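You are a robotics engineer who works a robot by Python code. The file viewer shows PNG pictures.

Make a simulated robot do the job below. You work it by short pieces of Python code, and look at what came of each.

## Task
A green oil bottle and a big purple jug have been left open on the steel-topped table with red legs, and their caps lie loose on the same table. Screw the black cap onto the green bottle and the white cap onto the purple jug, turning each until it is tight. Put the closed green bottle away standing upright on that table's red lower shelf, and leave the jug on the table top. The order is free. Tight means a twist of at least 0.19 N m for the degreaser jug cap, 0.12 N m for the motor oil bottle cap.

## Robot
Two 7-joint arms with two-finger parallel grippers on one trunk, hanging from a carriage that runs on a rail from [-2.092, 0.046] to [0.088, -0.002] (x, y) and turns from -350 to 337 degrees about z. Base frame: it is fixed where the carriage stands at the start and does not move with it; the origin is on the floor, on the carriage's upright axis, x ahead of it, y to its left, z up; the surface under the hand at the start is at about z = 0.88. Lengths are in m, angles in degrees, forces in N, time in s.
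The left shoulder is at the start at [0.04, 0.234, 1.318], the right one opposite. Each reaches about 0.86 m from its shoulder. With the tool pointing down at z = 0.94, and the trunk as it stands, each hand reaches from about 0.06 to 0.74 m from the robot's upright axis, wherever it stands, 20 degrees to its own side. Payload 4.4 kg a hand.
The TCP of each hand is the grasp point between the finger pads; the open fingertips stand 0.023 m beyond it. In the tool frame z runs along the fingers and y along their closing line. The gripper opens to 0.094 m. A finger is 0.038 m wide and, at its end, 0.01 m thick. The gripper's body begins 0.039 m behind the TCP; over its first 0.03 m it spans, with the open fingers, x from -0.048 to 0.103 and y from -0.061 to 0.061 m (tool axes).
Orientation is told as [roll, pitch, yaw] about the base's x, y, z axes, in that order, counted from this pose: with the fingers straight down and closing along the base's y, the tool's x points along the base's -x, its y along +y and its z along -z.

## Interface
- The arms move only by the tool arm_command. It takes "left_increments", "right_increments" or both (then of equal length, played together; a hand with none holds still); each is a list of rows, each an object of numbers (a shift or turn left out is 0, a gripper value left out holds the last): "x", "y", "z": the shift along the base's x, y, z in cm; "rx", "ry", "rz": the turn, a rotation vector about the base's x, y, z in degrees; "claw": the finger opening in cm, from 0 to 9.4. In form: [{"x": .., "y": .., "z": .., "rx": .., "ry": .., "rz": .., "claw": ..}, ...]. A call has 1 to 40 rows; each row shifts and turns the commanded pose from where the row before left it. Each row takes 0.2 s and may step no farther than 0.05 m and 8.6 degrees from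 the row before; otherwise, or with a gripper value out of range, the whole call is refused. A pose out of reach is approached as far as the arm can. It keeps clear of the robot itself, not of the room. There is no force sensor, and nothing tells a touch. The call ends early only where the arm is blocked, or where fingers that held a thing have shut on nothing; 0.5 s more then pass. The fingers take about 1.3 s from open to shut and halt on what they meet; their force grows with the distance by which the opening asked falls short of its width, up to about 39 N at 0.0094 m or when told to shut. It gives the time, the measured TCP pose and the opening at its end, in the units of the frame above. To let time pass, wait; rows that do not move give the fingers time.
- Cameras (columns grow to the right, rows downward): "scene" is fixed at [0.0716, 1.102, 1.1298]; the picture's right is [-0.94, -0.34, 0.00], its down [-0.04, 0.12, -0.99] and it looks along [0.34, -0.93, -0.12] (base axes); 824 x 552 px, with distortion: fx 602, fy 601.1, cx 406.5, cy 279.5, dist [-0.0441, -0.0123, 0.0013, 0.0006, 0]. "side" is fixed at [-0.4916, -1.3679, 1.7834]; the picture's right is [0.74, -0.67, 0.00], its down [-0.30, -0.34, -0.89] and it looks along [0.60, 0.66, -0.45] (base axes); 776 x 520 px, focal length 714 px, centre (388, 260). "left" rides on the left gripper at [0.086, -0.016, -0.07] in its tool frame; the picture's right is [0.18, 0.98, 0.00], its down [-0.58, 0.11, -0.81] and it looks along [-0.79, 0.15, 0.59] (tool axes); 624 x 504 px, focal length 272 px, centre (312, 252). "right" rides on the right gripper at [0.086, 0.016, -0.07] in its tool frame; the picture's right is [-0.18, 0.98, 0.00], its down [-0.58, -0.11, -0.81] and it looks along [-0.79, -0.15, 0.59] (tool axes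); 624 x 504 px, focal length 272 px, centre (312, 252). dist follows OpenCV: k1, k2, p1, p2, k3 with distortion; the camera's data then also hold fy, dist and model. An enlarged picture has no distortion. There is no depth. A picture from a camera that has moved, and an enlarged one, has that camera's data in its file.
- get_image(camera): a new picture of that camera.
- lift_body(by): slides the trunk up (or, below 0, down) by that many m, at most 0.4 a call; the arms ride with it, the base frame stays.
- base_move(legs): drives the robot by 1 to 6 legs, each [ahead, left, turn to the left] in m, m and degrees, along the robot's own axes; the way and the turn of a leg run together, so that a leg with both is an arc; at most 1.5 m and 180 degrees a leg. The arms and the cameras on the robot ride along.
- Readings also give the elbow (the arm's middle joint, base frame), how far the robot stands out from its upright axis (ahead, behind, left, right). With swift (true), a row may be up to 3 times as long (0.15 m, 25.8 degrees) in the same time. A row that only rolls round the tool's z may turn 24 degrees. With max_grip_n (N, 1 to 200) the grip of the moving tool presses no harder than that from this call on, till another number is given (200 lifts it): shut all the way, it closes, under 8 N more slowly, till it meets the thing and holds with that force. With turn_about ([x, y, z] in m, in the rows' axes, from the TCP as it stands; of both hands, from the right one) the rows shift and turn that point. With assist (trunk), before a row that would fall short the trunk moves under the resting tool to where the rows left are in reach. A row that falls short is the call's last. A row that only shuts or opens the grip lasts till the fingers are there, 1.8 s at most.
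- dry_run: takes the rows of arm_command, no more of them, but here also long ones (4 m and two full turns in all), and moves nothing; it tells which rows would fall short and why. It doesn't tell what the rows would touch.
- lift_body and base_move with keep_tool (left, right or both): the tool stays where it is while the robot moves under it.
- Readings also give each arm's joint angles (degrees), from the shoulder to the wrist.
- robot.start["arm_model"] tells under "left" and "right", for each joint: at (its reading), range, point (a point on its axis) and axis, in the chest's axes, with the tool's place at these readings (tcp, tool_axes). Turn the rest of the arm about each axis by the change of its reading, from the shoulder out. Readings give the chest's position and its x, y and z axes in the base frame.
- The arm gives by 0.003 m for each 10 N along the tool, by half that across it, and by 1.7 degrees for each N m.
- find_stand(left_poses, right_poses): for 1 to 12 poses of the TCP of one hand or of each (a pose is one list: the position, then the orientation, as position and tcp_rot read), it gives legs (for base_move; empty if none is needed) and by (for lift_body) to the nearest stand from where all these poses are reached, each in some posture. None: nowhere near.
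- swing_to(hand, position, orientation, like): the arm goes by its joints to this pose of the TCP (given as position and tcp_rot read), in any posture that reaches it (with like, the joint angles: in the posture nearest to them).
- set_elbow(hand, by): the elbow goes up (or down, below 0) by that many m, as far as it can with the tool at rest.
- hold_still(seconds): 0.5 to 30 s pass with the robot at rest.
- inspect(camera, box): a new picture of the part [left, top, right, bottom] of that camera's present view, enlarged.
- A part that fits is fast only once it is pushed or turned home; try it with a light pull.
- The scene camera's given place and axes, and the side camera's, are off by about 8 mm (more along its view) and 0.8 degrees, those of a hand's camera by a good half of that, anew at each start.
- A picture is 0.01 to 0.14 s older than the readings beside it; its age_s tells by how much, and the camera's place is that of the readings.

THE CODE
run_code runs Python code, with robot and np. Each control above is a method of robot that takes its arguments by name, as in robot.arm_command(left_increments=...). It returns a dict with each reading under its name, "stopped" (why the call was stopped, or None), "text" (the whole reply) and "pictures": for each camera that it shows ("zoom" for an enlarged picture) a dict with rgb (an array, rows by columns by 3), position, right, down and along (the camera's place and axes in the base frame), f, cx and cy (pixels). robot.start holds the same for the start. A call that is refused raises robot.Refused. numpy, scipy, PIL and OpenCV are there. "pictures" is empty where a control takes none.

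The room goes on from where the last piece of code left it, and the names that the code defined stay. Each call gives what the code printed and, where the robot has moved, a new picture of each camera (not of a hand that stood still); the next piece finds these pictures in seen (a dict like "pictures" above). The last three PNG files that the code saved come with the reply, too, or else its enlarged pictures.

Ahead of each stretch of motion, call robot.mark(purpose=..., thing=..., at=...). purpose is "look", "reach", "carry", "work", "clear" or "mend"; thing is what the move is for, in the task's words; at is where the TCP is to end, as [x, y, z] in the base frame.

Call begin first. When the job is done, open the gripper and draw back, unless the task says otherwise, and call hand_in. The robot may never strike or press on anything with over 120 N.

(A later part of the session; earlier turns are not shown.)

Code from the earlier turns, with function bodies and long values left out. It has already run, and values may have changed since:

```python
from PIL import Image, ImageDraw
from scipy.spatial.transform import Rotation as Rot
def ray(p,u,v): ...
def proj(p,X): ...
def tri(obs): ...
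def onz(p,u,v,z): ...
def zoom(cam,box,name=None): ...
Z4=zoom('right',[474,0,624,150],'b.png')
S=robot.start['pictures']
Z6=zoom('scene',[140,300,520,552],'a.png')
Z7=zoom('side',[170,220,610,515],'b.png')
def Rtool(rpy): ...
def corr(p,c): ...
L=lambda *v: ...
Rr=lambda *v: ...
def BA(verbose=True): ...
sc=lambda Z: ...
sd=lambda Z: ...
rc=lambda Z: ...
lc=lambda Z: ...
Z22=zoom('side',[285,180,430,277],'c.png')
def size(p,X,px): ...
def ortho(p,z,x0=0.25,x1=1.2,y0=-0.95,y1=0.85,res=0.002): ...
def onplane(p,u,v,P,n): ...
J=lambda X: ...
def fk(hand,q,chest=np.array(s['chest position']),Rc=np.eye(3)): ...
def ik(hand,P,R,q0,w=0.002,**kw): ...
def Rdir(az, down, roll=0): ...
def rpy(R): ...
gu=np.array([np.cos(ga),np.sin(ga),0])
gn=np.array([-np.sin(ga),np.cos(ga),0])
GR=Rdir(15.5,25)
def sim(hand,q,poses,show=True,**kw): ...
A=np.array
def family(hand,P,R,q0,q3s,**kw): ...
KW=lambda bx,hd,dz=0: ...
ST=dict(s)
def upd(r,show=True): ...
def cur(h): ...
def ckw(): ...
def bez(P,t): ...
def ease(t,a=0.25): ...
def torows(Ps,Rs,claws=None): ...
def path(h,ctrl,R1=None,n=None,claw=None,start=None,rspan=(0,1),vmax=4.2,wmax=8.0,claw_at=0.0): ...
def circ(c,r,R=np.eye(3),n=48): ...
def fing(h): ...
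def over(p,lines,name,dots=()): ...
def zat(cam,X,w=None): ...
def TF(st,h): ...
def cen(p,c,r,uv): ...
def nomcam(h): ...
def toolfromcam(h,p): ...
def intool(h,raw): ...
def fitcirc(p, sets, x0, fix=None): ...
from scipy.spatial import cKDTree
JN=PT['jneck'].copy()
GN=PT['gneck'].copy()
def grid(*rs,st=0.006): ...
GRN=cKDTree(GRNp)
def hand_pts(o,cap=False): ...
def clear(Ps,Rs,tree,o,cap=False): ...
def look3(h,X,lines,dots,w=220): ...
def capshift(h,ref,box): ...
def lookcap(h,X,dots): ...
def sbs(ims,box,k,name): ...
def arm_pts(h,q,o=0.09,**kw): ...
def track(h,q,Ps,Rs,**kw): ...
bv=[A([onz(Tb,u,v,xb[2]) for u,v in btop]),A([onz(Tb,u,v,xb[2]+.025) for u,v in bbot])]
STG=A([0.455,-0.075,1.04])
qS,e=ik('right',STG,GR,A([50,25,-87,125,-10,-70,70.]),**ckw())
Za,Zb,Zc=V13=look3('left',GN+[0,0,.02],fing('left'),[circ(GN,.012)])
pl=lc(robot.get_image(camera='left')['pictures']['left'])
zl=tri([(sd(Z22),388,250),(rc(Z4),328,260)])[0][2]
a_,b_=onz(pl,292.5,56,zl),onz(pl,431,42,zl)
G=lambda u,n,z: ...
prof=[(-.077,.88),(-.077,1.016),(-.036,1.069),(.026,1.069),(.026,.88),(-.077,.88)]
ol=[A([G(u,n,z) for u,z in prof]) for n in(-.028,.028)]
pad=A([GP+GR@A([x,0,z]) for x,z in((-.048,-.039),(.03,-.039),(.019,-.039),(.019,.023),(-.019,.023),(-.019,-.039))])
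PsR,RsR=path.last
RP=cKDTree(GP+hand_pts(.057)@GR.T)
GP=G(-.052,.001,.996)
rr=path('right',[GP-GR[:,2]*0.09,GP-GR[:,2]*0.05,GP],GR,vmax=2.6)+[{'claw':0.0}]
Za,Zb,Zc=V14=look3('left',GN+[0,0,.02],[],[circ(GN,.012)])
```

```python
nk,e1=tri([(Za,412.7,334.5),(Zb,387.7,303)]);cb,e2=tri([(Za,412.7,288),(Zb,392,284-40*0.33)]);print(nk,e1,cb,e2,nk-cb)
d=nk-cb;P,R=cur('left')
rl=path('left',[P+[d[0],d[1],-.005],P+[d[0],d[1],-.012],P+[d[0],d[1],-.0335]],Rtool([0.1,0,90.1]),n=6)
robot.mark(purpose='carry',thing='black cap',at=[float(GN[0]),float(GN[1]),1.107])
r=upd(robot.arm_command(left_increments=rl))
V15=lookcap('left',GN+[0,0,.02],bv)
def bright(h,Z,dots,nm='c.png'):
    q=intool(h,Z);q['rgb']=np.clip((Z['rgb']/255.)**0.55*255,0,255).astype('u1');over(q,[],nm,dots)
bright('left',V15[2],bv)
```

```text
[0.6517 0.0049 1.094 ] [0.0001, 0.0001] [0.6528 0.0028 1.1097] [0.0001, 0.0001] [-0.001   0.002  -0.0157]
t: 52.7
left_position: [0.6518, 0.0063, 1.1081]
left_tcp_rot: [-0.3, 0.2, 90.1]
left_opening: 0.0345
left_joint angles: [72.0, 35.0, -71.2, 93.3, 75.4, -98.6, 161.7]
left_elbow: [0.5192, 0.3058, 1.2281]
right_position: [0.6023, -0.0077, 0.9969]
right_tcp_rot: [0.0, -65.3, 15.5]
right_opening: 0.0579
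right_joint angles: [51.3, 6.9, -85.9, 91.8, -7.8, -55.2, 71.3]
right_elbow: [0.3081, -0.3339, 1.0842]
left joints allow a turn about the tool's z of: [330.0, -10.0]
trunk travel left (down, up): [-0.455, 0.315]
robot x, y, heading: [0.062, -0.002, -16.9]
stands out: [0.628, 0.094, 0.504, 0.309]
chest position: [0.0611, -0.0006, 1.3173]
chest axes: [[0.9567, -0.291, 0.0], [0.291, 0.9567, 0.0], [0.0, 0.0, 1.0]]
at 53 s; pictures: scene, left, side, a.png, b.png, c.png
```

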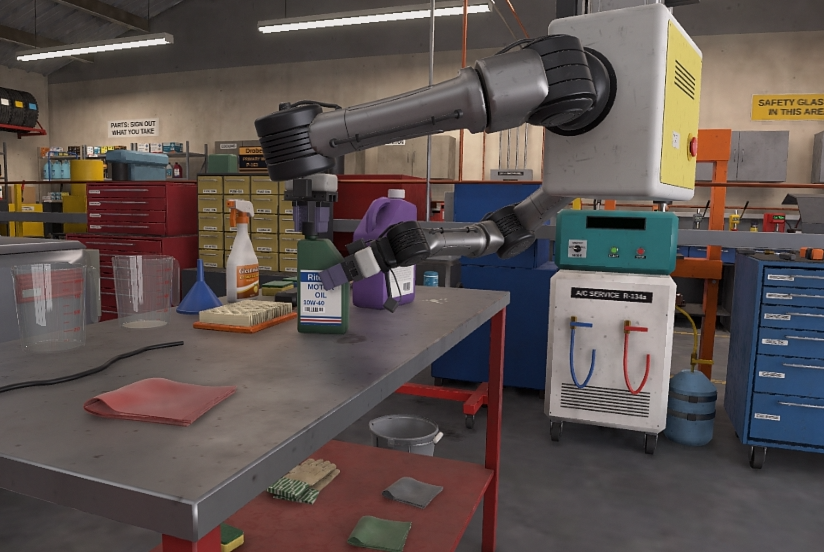

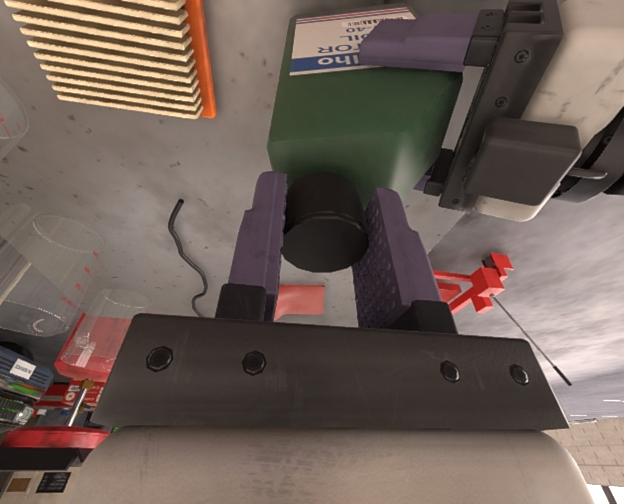

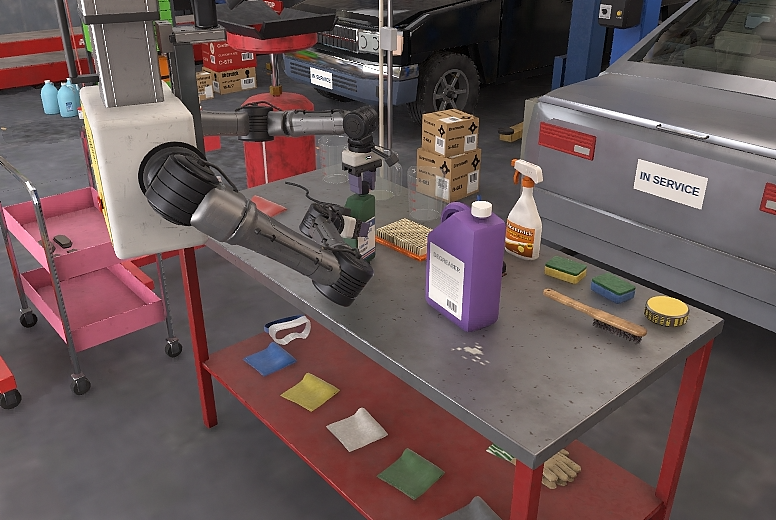

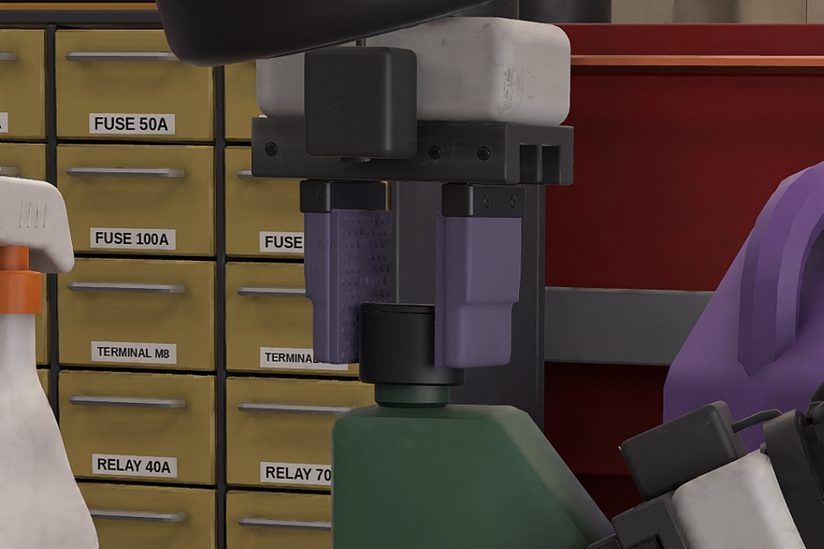

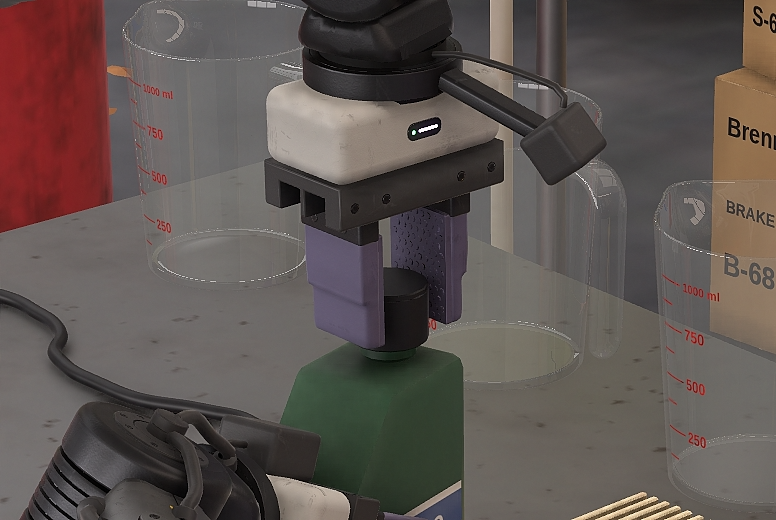

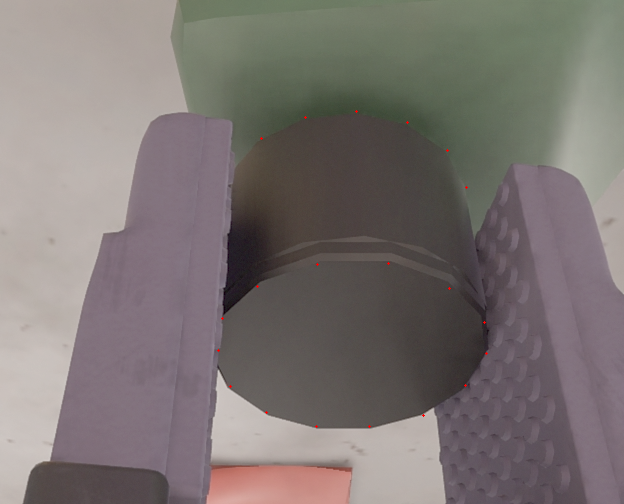

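```python
robot.mark(purpose='work',thing='black cap (screw it onto the green bottle)',at=[float(GN[0]),float(GN[1]),1.104])
rl=[{'z':-0.03,'rz':-3},{'z':-0.02,'rz':-8}]+[{'z':-0.015,'rz':-17}]*16+[{'z':-0.01,'rz':-12},{'rz':-7},{'rz':-3}]
r=upd(robot.arm_command(left_increments=rl))
V16=lookcap('left',GN+[0,0,.02],bv);bright('left',V16[2],bv)
```

```text
t: 57.2
left_position: [0.6504, 0.005, 1.1028]
left_tcp_rot: [0.0, 0.2, 145.3]
left_opening: 0.0345
left_joint angles: [82.5, 36.5, -87.0, 93.1, 83.8, -88.8, -141.3]
left_elbow: [0.5252, 0.3076, 1.2765]
right_position: [0.6021, -0.0079, 0.9969]
right_tcp_rot: [0.3, -65.4, 15.3]
right_opening: 0.0579
right_joint angles: [51.3, 6.9, -85.8, 92.0, -7.8, -55.3, 71.3]
right_elbow: [0.3081, -0.3366, 1.0836]
left joints allow a turn about the tool's z of: [30.0, -320.0]
trunk travel left (down, up): [-0.455, 0.315]
robot x, y, heading: [0.062, -0.002, -16.9]
stands out: [0.677, 0.094, 0.503, 0.309]
chest position: [0.0607, -0.0015, 1.315]
chest axes: [[0.9567, -0.291, -0.0003], [0.291, 0.9567, 0.0], [0.0003, 0.0, 1.0]]
at 57 s; pictures: scene, left, side, a.png, b.png, c.png
```

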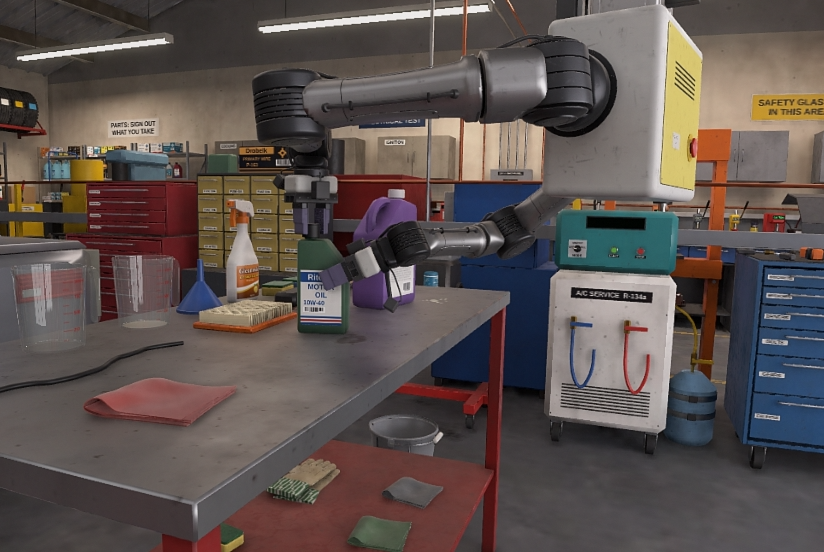

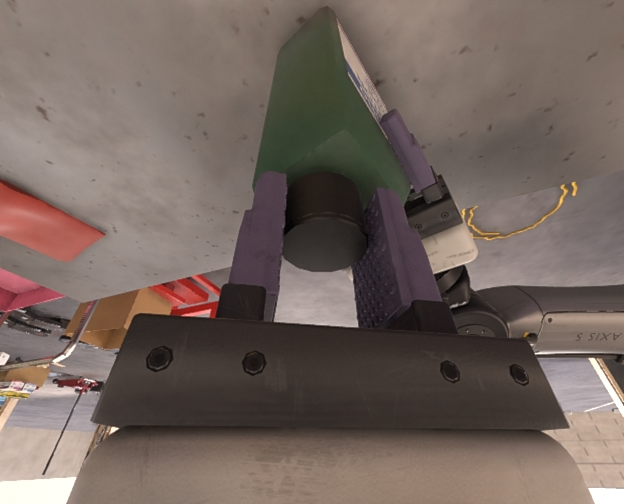

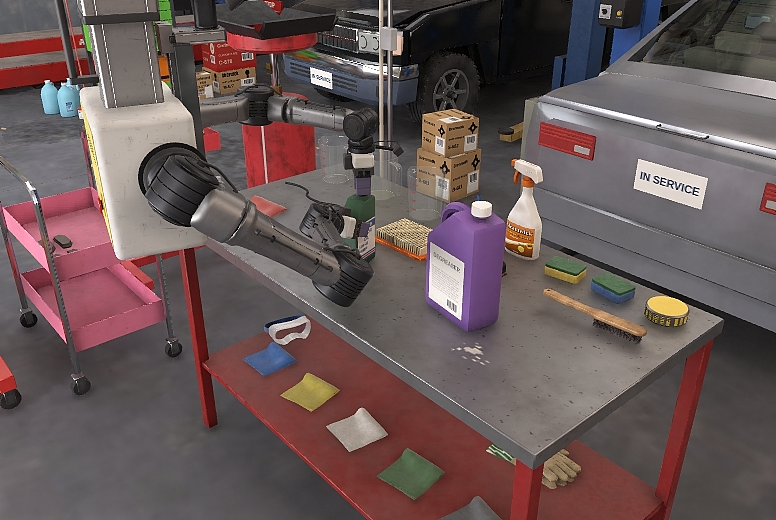

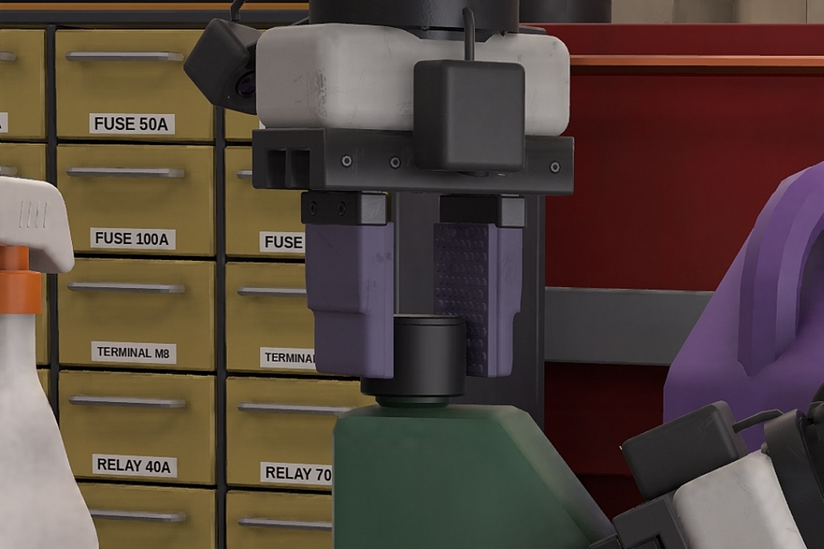

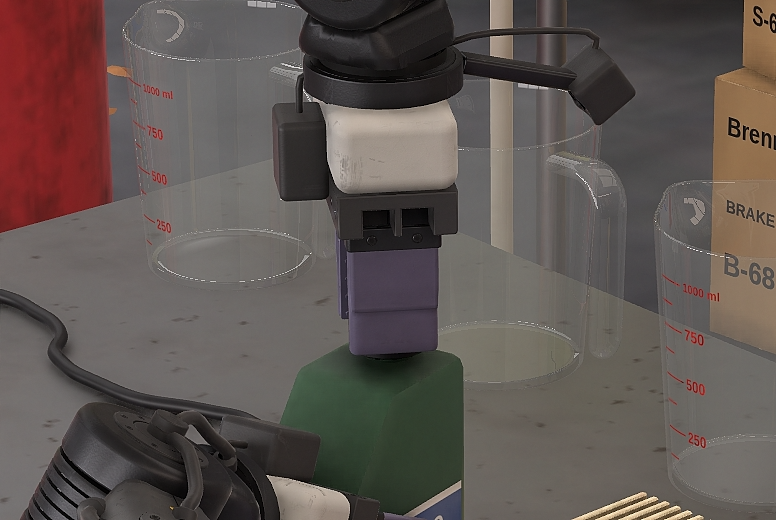

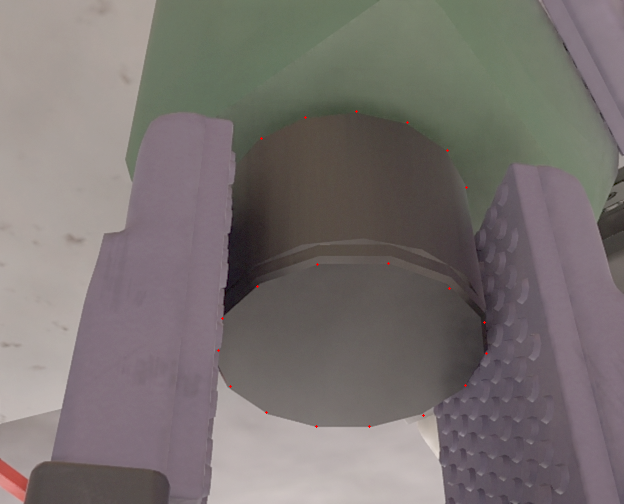

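```python
rl=[{'rz':-3},{'z':-0.01,'rz':-6},{'z':-0.01,'rz':-6},{'rz':-6},{'rz':-4},{'rz':-2}]
print(robot.dry_run(left_increments=rl)['text'])
r=upd(robot.arm_command(left_increments=rl,max_grip_n=24))
V17=lookcap('left',GN+[0,0,.02],bv);bright('left',V17[2],bv)
```

```text
every row is in reach
t: 58.6
left_position: [0.6507, 0.0054, 1.1024]
left_tcp_rot: [0.2, 0.0, 118.3]
left_opening: 0.034
left_joint angles: [82.5, 36.6, -87.1, 93.0, 84.0, -88.7, -168.5]
left_elbow: [0.5279, 0.308, 1.2753]
right_position: [0.6021, -0.0078, 0.9969]
right_tcp_rot: [0.1, -65.3, 15.5]
right_opening: 0.0579
right_joint angles: [51.4, 6.9, -85.8, 91.9, -7.7, -55.3, 71.3]
right_elbow: [0.3081, -0.3366, 1.0836]
left joints allow a turn about the tool's z of: [0.0, -340.0]
trunk travel left (down, up): [-0.455, 0.315]
robot x, y, heading: [0.062, -0.002, -16.9]
stands out: [0.665, 0.094, 0.504, 0.309]
chest position: [0.0606, -0.0016, 1.315]
chest axes: [[0.9567, -0.291, -0.0004], [0.291, 0.9567, -0.0001], [0.0004, 0.0, 1.0]]
at 59 s; pictures: scene, left, side, a.png, b.png, c.png
```

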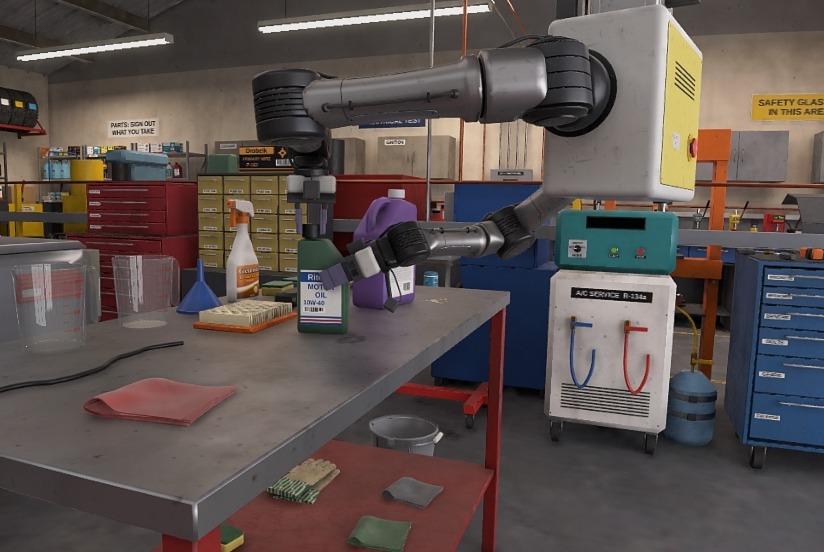

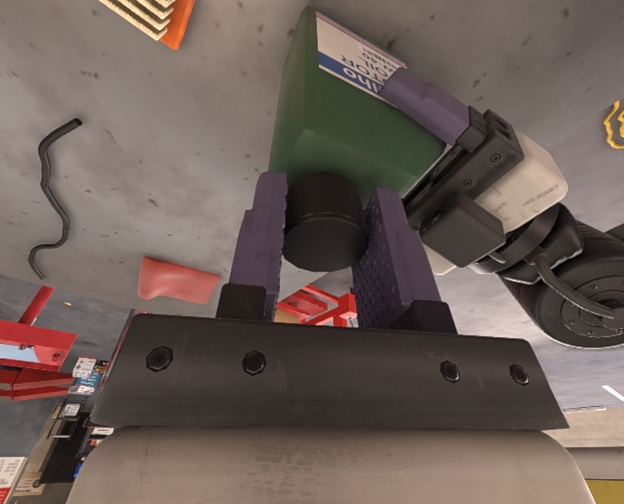

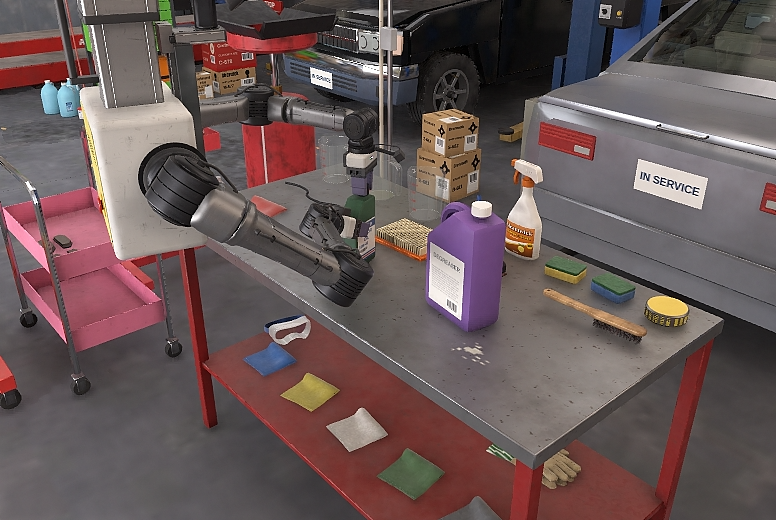

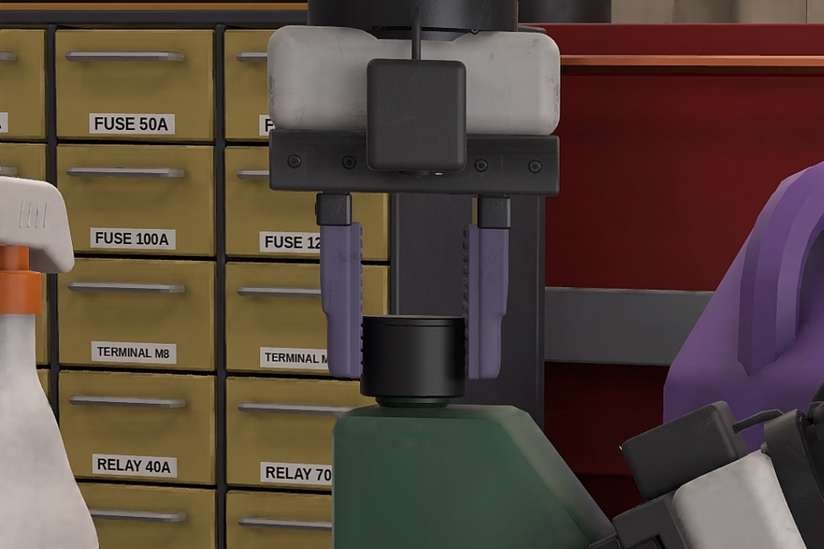

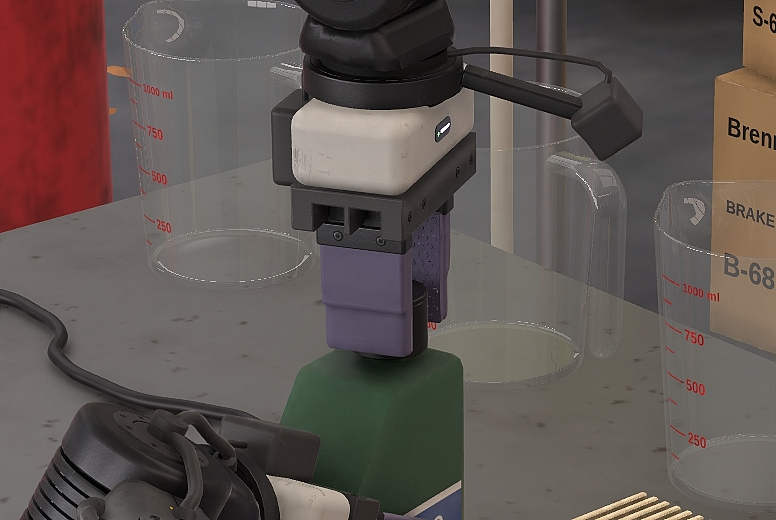

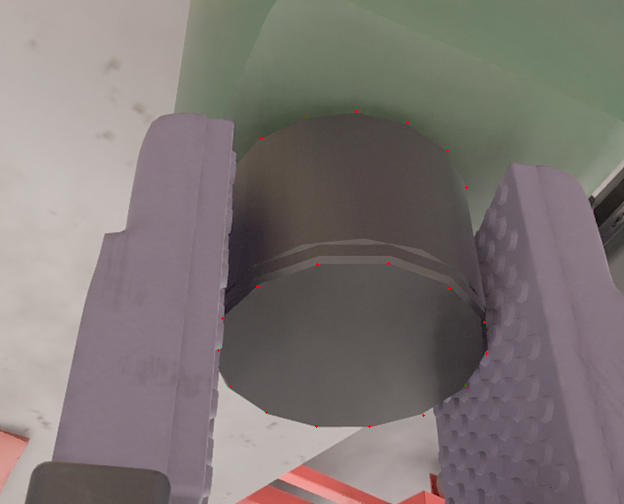

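```python
rl=[{'claw':4.8},{'rz':7},{'rz':16},{'rz':22},{'rz':22},{'rz':16},{'rz':7},{'claw':0.0}]
r=upd(robot.arm_command(left_increments=rl,max_grip_n=24),False);print(r['stopped'],r['left_position'],r['left_tcp_rot'],r['left_opening'])
V18=lookcap('left',GN+[0,0,.02],bv)
if r['stopped'] is None and 0.03<r['left_opening']<0.037:
    rl=[{'rz':-3}]+[{'z':-0.006,'rz':-8.5}]*6+[{'rz':-4}]
    r=upd(robot.arm_command(left_increments=rl))
    V19=lookcap('left',GN+[0,0,.02],bv);bright('left',V18[2],bv,'b.png');bright('left',V19[2],bv)
```

```text
None [0.6517, 0.0062, 1.1032] [0.0, 0.1, -152.1] 0.0339
t: 64.0
left_position: [0.6516, 0.0062, 1.1029]
left_tcp_rot: [0.3, 0.1, 151.2]
left_opening: 0.0346
left_joint angles: [82.2, 36.6, -86.8, 93.0, 83.7, -88.7, -135.7]
left_elbow: [0.5273, 0.3066, 1.2725]
right_position: [0.6019, -0.0073, 0.9969]
right_tcp_rot: [-0.2, -65.3, 14.8]
right_opening: 0.0579
right_joint angles: [51.1, 6.6, -85.8, 91.7, -8.3, -56.2, 71.6]
right_elbow: [0.3094, -0.3334, 1.0834]
left joints allow a turn about the tool's z of: [30.0, -310.0]
trunk travel left (down, up): [-0.455, 0.315]
robot x, y, heading: [0.062, -0.002, -16.9]
stands out: [0.679, 0.094, 0.504, 0.308]
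chest position: [0.0604, -0.0007, 1.3173]
chest axes: [[0.9567, -0.291, -0.0002], [0.291, 0.9567, 0.0], [0.0001, 0.0, 1.0]]
at 64 s; pictures: scene, left, side, a.png, b.png, c.png
```

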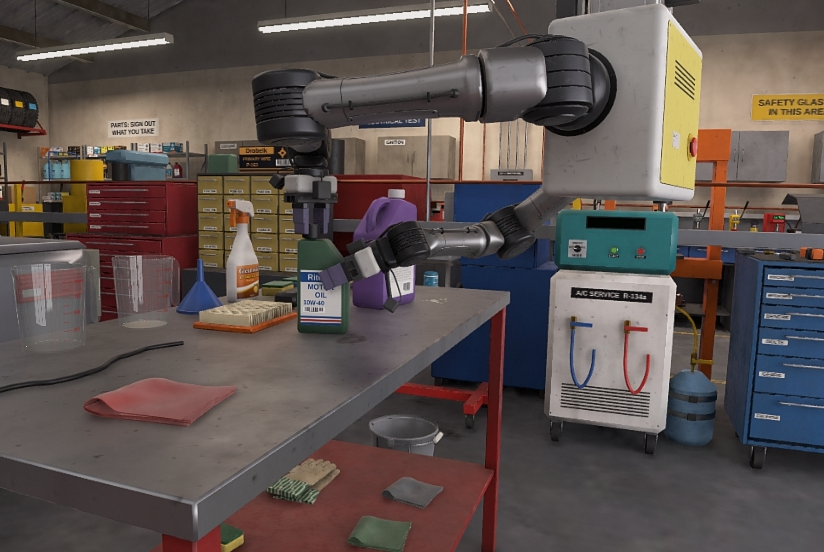

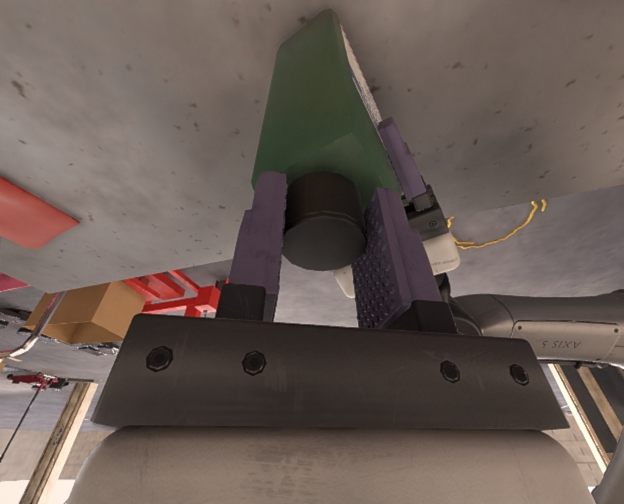

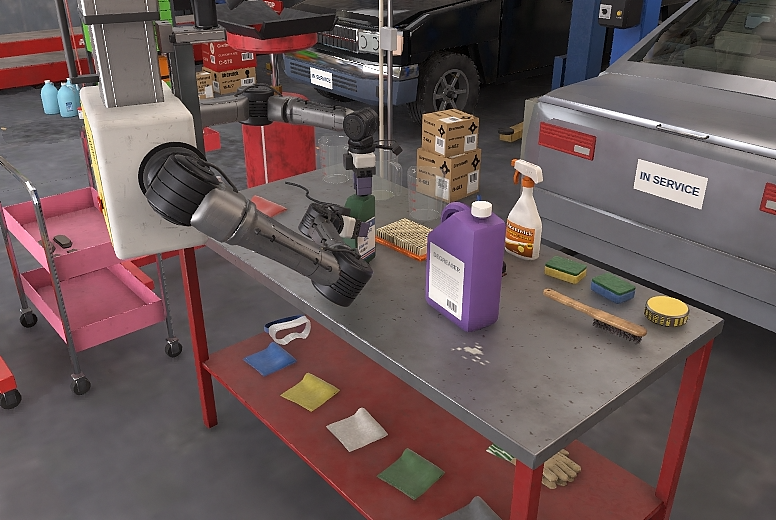

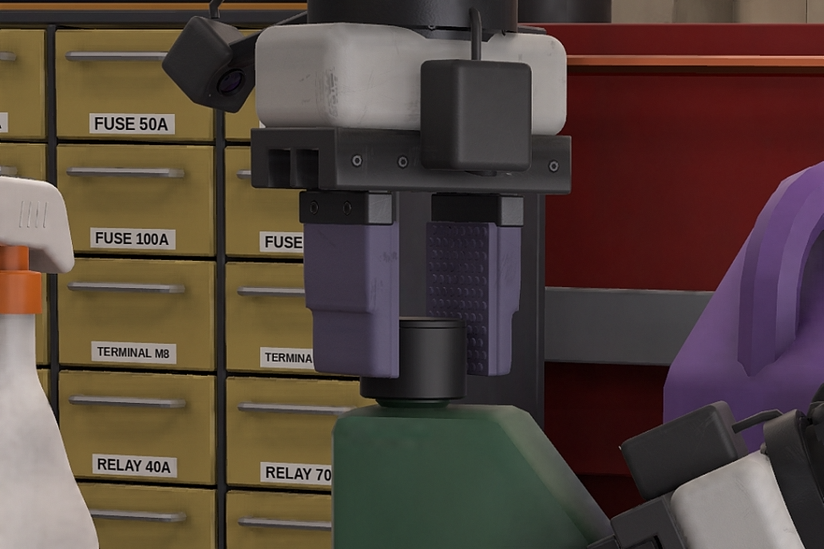

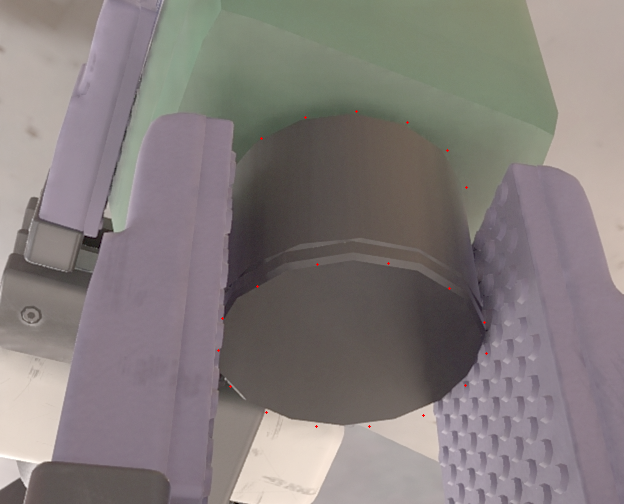

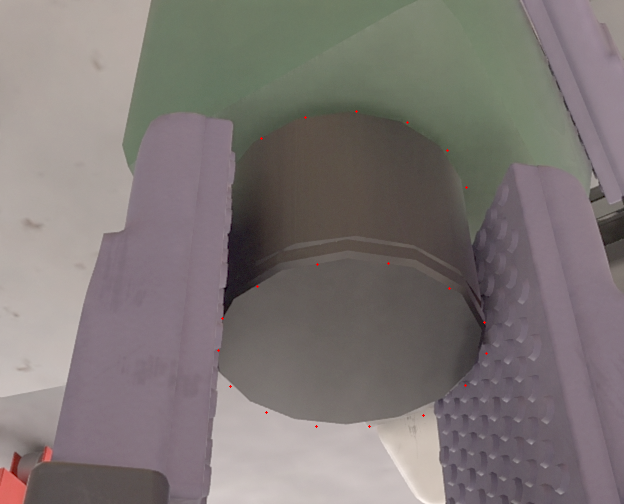

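```python
print('cloth',tri([(sc(Z6),567,545),(sd(Z7),365,451)]),tri([(sc(Z6),591,478),(sd(Z7),430,491)]))
Za=zat('scene',A([0.47,-0.33,0.3]),170);Zb=zat('side',A([0.5,-0.17,0.3]),170)
Image.fromarray(Za['rgb']).save('a.png');Image.fromarray(Zb['rgb']).save('b.png');SH=(Za,Zb)
pl=lc(robot.get_image(camera='left')['pictures']['left'])
box=lambda x0,x1,y0,y1,z:A([[x0,y0,z],[x1,y0,z],[x1,y1,z],[x0,y1,z],[x0,y0,z]])
over(pl,[box(-.3,.35,-.55,.7,0),box(-.3,.35,-.55,.7,0.55)],'c.png')
for nm,uv in (('cart wheel',(80,395)),('cart wheel',(173,357)),('red',(10,408))):print(nm,onz(sd(S['side']),*uv,0))
for nm,uv in (('ac',(650,453)),('blue cab',(757,469))):print(nm,onz(sc(S['scene']),*uv,0))
```

```text
cloth (array([ 0.5181, -0.2017,  0.2985]), [0.0004, 0.0004]) (array([ 0.5341, -0.3392,  0.3044]), [0.0018, 0.0018])
cart wheel [0.1336 1.1646 0.    ]
cart wheel [0.5359 1.1591 0.    ]
red [-0.101   1.2658  0.    ]
ac [-0.1608 -1.8778  0.    ]
blue cab [-0.6201 -1.843   0.    ]
at 64 s; pictures: a.png, b.png, c.png
```

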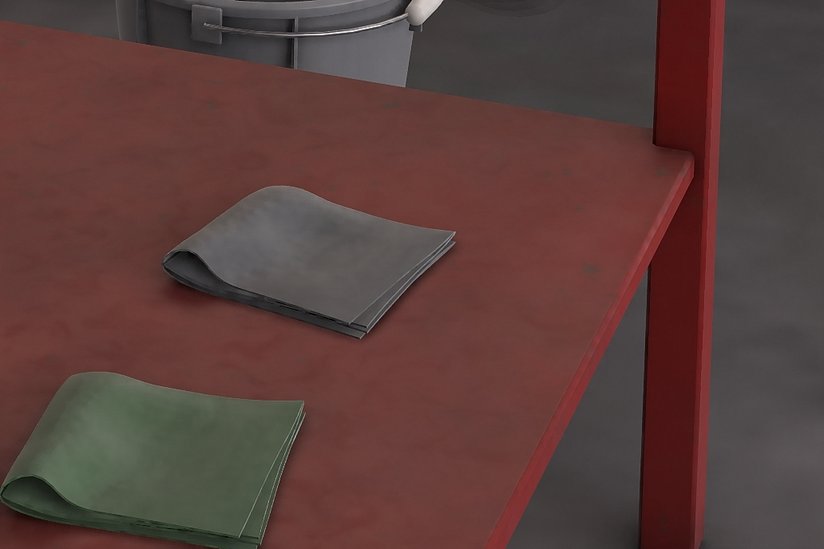

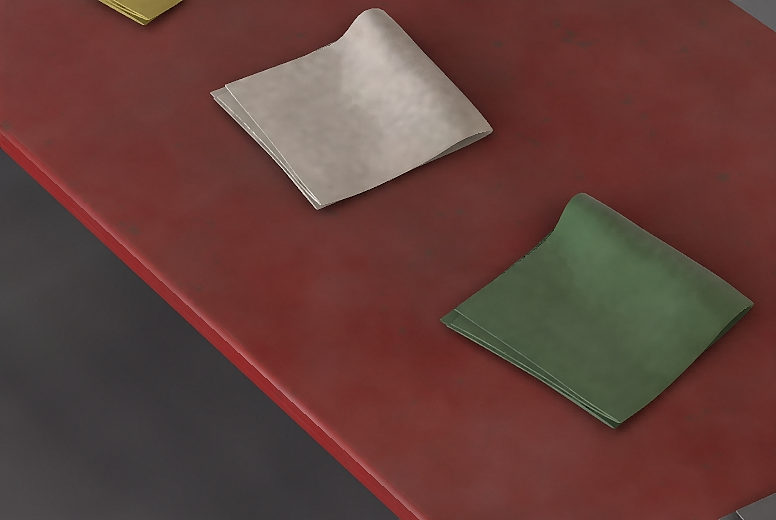

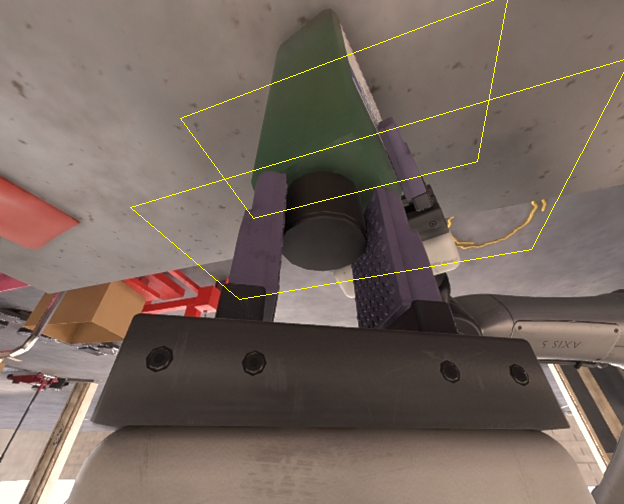

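```python
Za,Zb=SH
o,d1=ray(Zb,0,128);_,d2=ray(Zb,422,520);n_=np.cross(d1,d2)
print('shelf edge',onplane(Za,692,154,o,n_),onplane(Za,484,549,o,n_))
print('cloth',tri([(Za,304,401),(Zb,621,423)]),tri([(Za,260,545),(Zb,441,321)]))
for uv in((317,210),(493,131),(441,321),(553,232)):print(onz(Zb,*uv,0.299))
P,R=cur('left');PK=A([0.39,0.45,1.17])
rl=path('left',[P+[0,0,.13],[0.60,0.15,1.24],PK],Rtool([0,0,240]),rspan=(0.15,1),wmax=8.5);PsL,RsL=path.last
qL=track('left',A(ST['left_joint angles']),PsL,RsL,**ckw());print(len(rl),qL[-1].round(0),fk('left',qL[-1],**ckw())[2][3],clear(PsL,RsL,GRN,.06)[:6],PsL[:5]-P)
d=robot.dry_run(left_increments=rl);print(d['text'])
if d['text'].startswith('every'):
    robot.mark(purpose='clear',thing='black cap',at=[float(v) for v in PK])
    r=upd(robot.arm_command(left_increments=[{'claw':6.5}]+rl))
    V20=[zat('scene',GN+[0,0,.02]),zat('side',GN+[0,0,.02]),zat('scene',JN+[0,0,.02])]
    for Z,nm in zip(V20,('a.png','b.png','c.png')):Image.fromarray(Z['rgb']).save(nm)
```

```text
shelf edge [ 0.4175 -0.8796  0.2442] [ 0.423  -0.3082  0.2605]
cloth (array([ 0.5374, -0.3438,  0.3039]), [0.0008, 0.0008]) (array([ 0.5147, -0.2046,  0.3011]), [0.0009, 0.0009])
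[ 0.5212 -0.0728  0.299 ]
[ 0.6595 -0.0931  0.299 ]
[ 0.5151 -0.2032  0.299 ]
[ 0.6226 -0.192   0.299 ]
19 [ 89. 123. -86. 135.  92. -91. -91.] [0.09   0.5797 1.323 ] [0.01  0.011 0.01  0.024 0.05  0.074] [[ 0.      0.      0.    ]
 [-0.      0.0001  0.0043]
 [-0.0003  0.0009  0.0171]
 [-0.002   0.0051  0.0381]
 [-0.0073  0.018   0.0645]]
every row is in reach
t: 68.7
left_position: [0.3889, 0.4487, 1.1707]
left_tcp_rot: [-0.4, 0.1, -121.3]
left_opening: 0.0651
left_joint angles: [87.6, 123.5, -85.7, 135.4, 92.6, -91.0, -92.3]
left_elbow: [0.0885, 0.5792, 1.3267]
right_position: [0.6021, -0.0078, 0.9974]
right_tcp_rot: [0.0, -65.4, 15.5]
right_opening: 0.0579
right_joint angles: [51.2, 6.9, -85.9, 91.7, -8.0, -55.0, 71.4]
right_elbow: [0.3071, -0.3384, 1.0857]
left joints allow a turn about the tool's z of: [80.0, -260.0]
trunk travel left (down, up): [-0.455, 0.315]
robot x, y, heading: [0.062, -0.002, -16.9]
stands out: [0.565, 0.204, 0.642, 0.309]
chest position: [0.0593, -0.0014, 1.3179]
chest axes: [[0.9567, -0.291, -0.0001], [0.291, 0.9567, -0.0002], [0.0001, 0.0001, 1.0]]
at 69 s; pictures: scene, left, side, a.png, b.png, c.png
```

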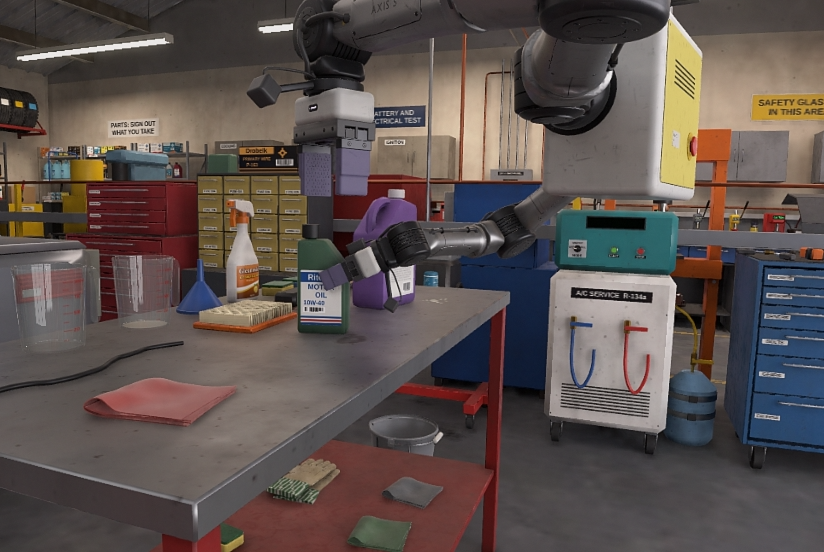

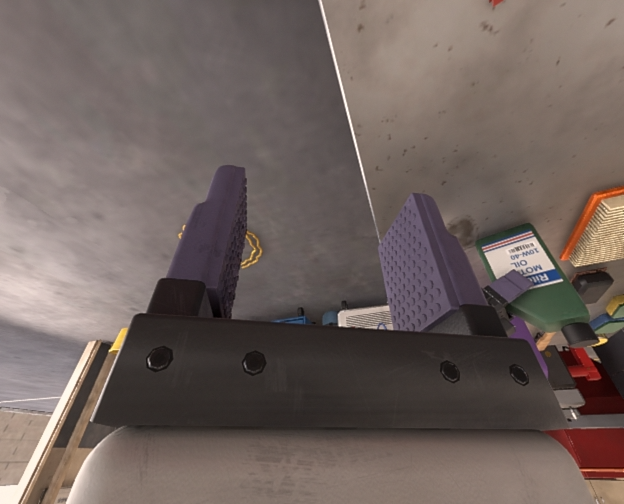

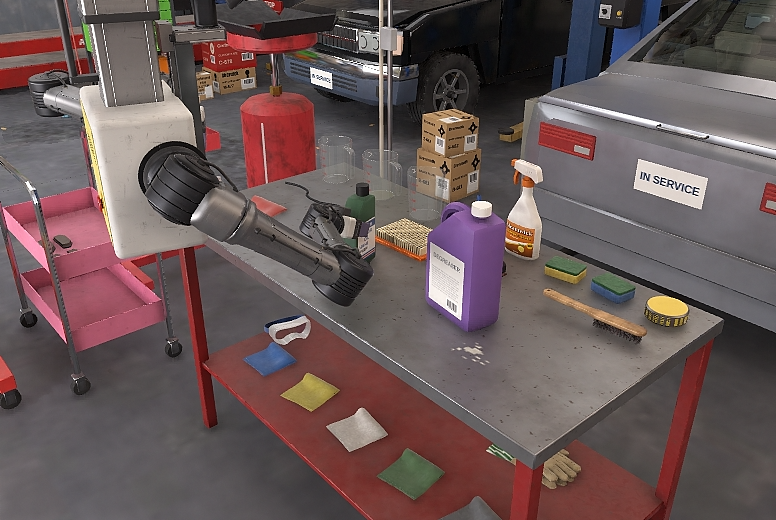

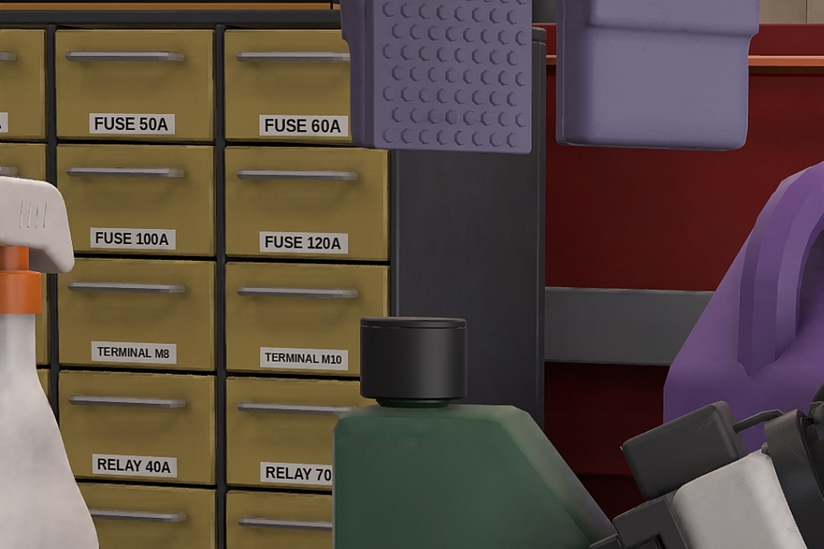

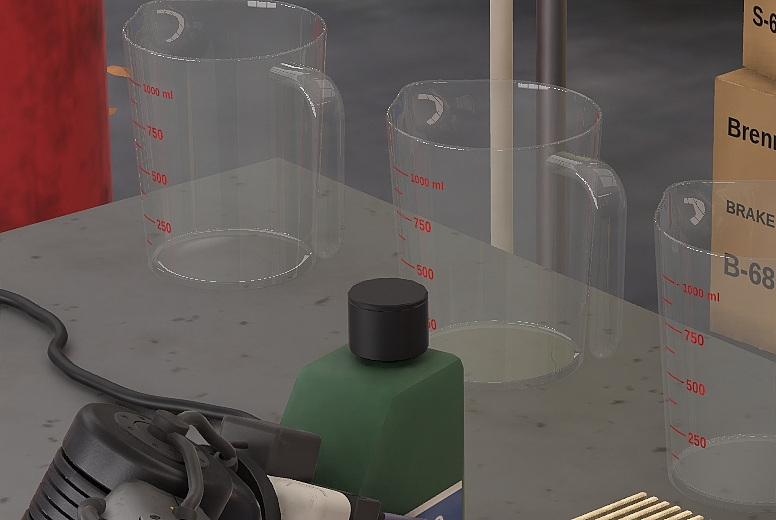

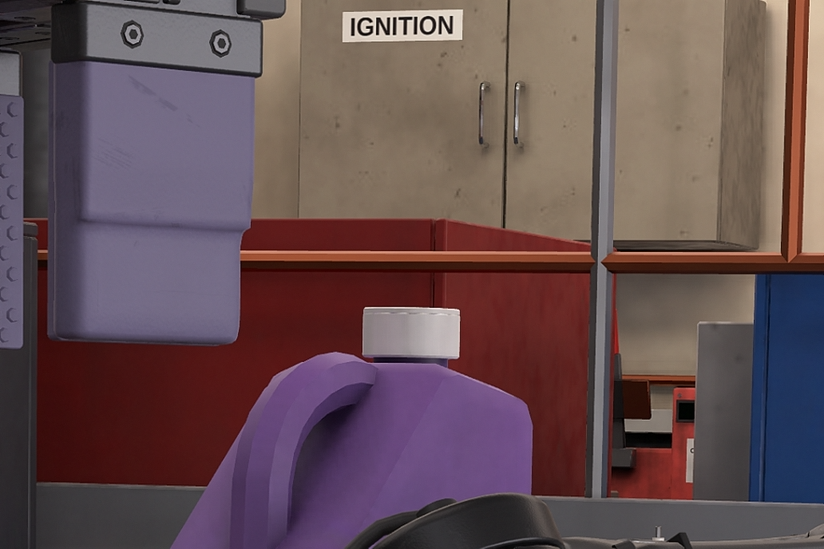

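```python
GRIPREF=robot.get_image(camera='right')['pictures']['right']['rgb'].copy()
P,R=cur('right');P_tab,R_tab=P.copy(),R.copy()
SR=Rot.from_euler('z',-17.5,degrees=True).as_matrix()@R
rr=path('right',[P+[0,0,.05],[0.52,-0.07,1.04],[0.44,-0.142,1.035]],SR,rspan=(0.2,1),vmax=3.0)
d=robot.dry_run(right_increments=rr);print(len(rr),d['text'])
if d['text'].startswith('every'):
    robot.mark(purpose='carry',thing='green bottle (to the red lower shelf)',at=[0.49,-0.138,0.414])
    r=upd(robot.arm_command(right_increments=rr))
    olt=[(l-P_tab)@R_tab for l in ol]
    def bottle():
        P,R=cur('right');return [P+l@R.T for l in olt]
    over(zat('scene',cur('right')[0],260),bottle(),'a.png')
```

```text
11 every row is in reach
t: 71.4
left_position: [0.3888, 0.4488, 1.1711]
left_tcp_rot: [-0.4, 0.1, -121.3]
left_opening: 0.0651
left_joint angles: [87.6, 123.4, -85.6, 135.5, 92.6, -91.1, -92.3]
left_elbow: [0.0896, 0.5763, 1.326]
right_position: [0.4403, -0.1415, 1.0338]
right_tcp_rot: [0.3, -64.7, -2.4]
right_opening: 0.0579
right_joint angles: [42.1, 28.7, -85.9, 130.4, -18.4, -86.3, 76.3]
right_elbow: [0.208, -0.4488, 1.0643]
right joints allow a turn about the tool's z of: [170.0, -320.0]
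trunk travel left (down, up): [-0.455, 0.315]
robot x, y, heading: [0.0621, -0.002, -16.9]
stands out: [0.441, 0.204, 0.642, 0.451]
chest position: [0.0591, -0.0011, 1.3175]
chest axes: [[0.9567, -0.291, -0.0004], [0.291, 0.9567, 0.0001], [0.0004, -0.0002, 1.0]]
at 71 s; pictures: scene, right, side, a.png
```

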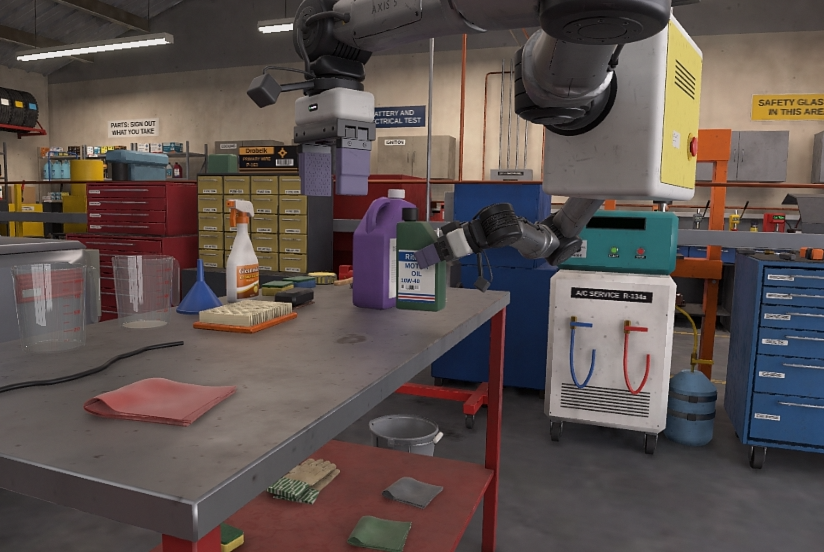

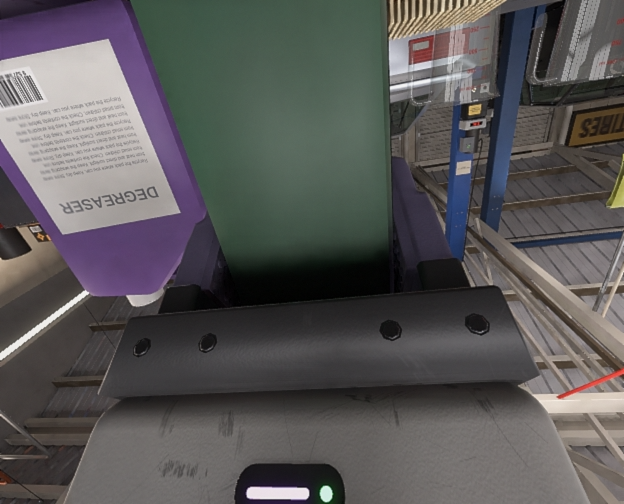

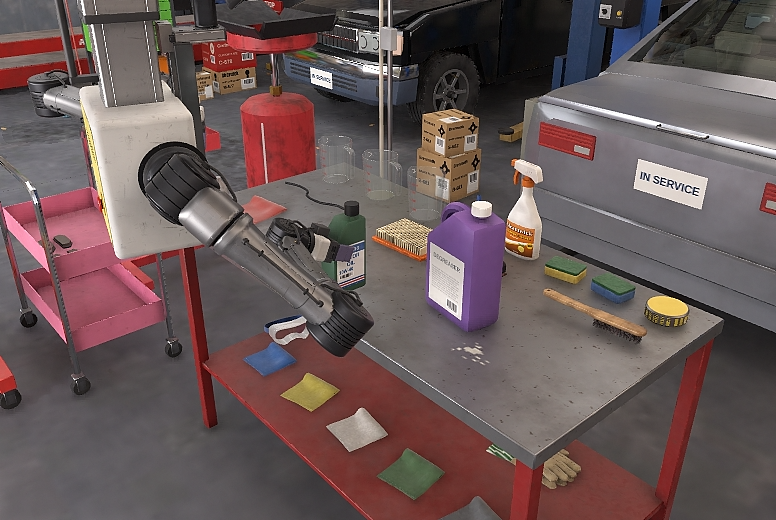

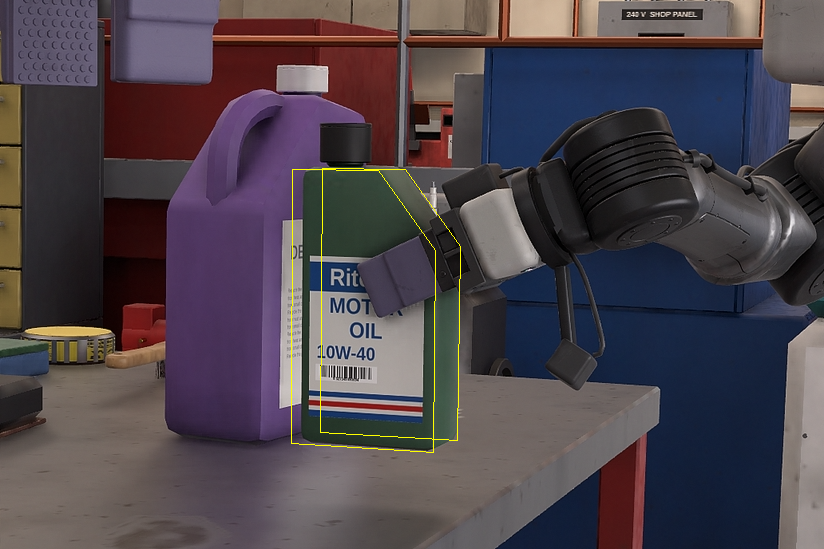

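```python
r=upd(robot.base_move(legs=[[-0.1734,-0.0486,0]]))
if r['stopped'] is None and r['right_position'][0]<0.272 and r['left_position'][0]<0.23:
    r=upd(robot.lift_body(by=-0.4))
```

```text
t: 73.3
left_position: [0.2106, 0.4532, 1.1712]
left_tcp_rot: [-0.4, 0.1, -121.2]
left_opening: 0.0651
left_joint angles: [87.6, 123.4, -85.6, 135.5, 92.6, -91.1, -92.3]
left_elbow: [-0.0905, 0.5814, 1.3283]
right_position: [0.2621, -0.1362, 1.0342]
right_tcp_rot: [0.1, -64.9, -1.9]
right_opening: 0.0579
right_joint angles: [42.0, 28.7, -86.0, 130.4, -18.9, -86.3, 76.3]
right_elbow: [0.0331, -0.4445, 1.0648]
trunk travel left (down, up): [-0.455, 0.315]
robot x, y, heading: [-0.1163, -0.0007, -16.6]
stands out: [0.441, 0.204, 0.642, 0.451]
chest position: [-0.1159, 0.0033, 1.3177]
chest axes: [[0.9577, -0.2878, -0.0001], [0.2878, 0.9577, 0.0001], [0.0001, -0.0001, 1.0]]
t: 78.6
left_position: [0.2112, 0.4532, 0.7722]
left_tcp_rot: [-0.4, 0.1, -121.2]
left_opening: 0.0651
left_joint angles: [87.7, 123.4, -85.4, 135.4, 92.8, -91.3, -92.3]
left_elbow: [-0.0891, 0.5834, 0.9254]
right_position: [0.2613, -0.1376, 0.6338]
right_tcp_rot: [0.2, -64.9, -1.9]
right_opening: 0.0579
right_joint angles: [42.1, 28.7, -86.0, 130.5, -18.8, -86.4, 76.3]
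right_elbow: [0.0289, -0.4454, 0.663]
trunk travel left (down, up): [-0.055, 0.715]
robot x, y, heading: [-0.1166, -0.0007, -16.6]
stands out: [0.44, 0.205, 0.642, 0.45]
chest position: [-0.1182, 0.0032, 0.918]
chest axes: [[0.9577, -0.2878, -0.0005], [0.2878, 0.9577, 0.0001], [0.0004, -0.0002, 1.0]]
at 79 s; pictures: scene, right, left, side
```

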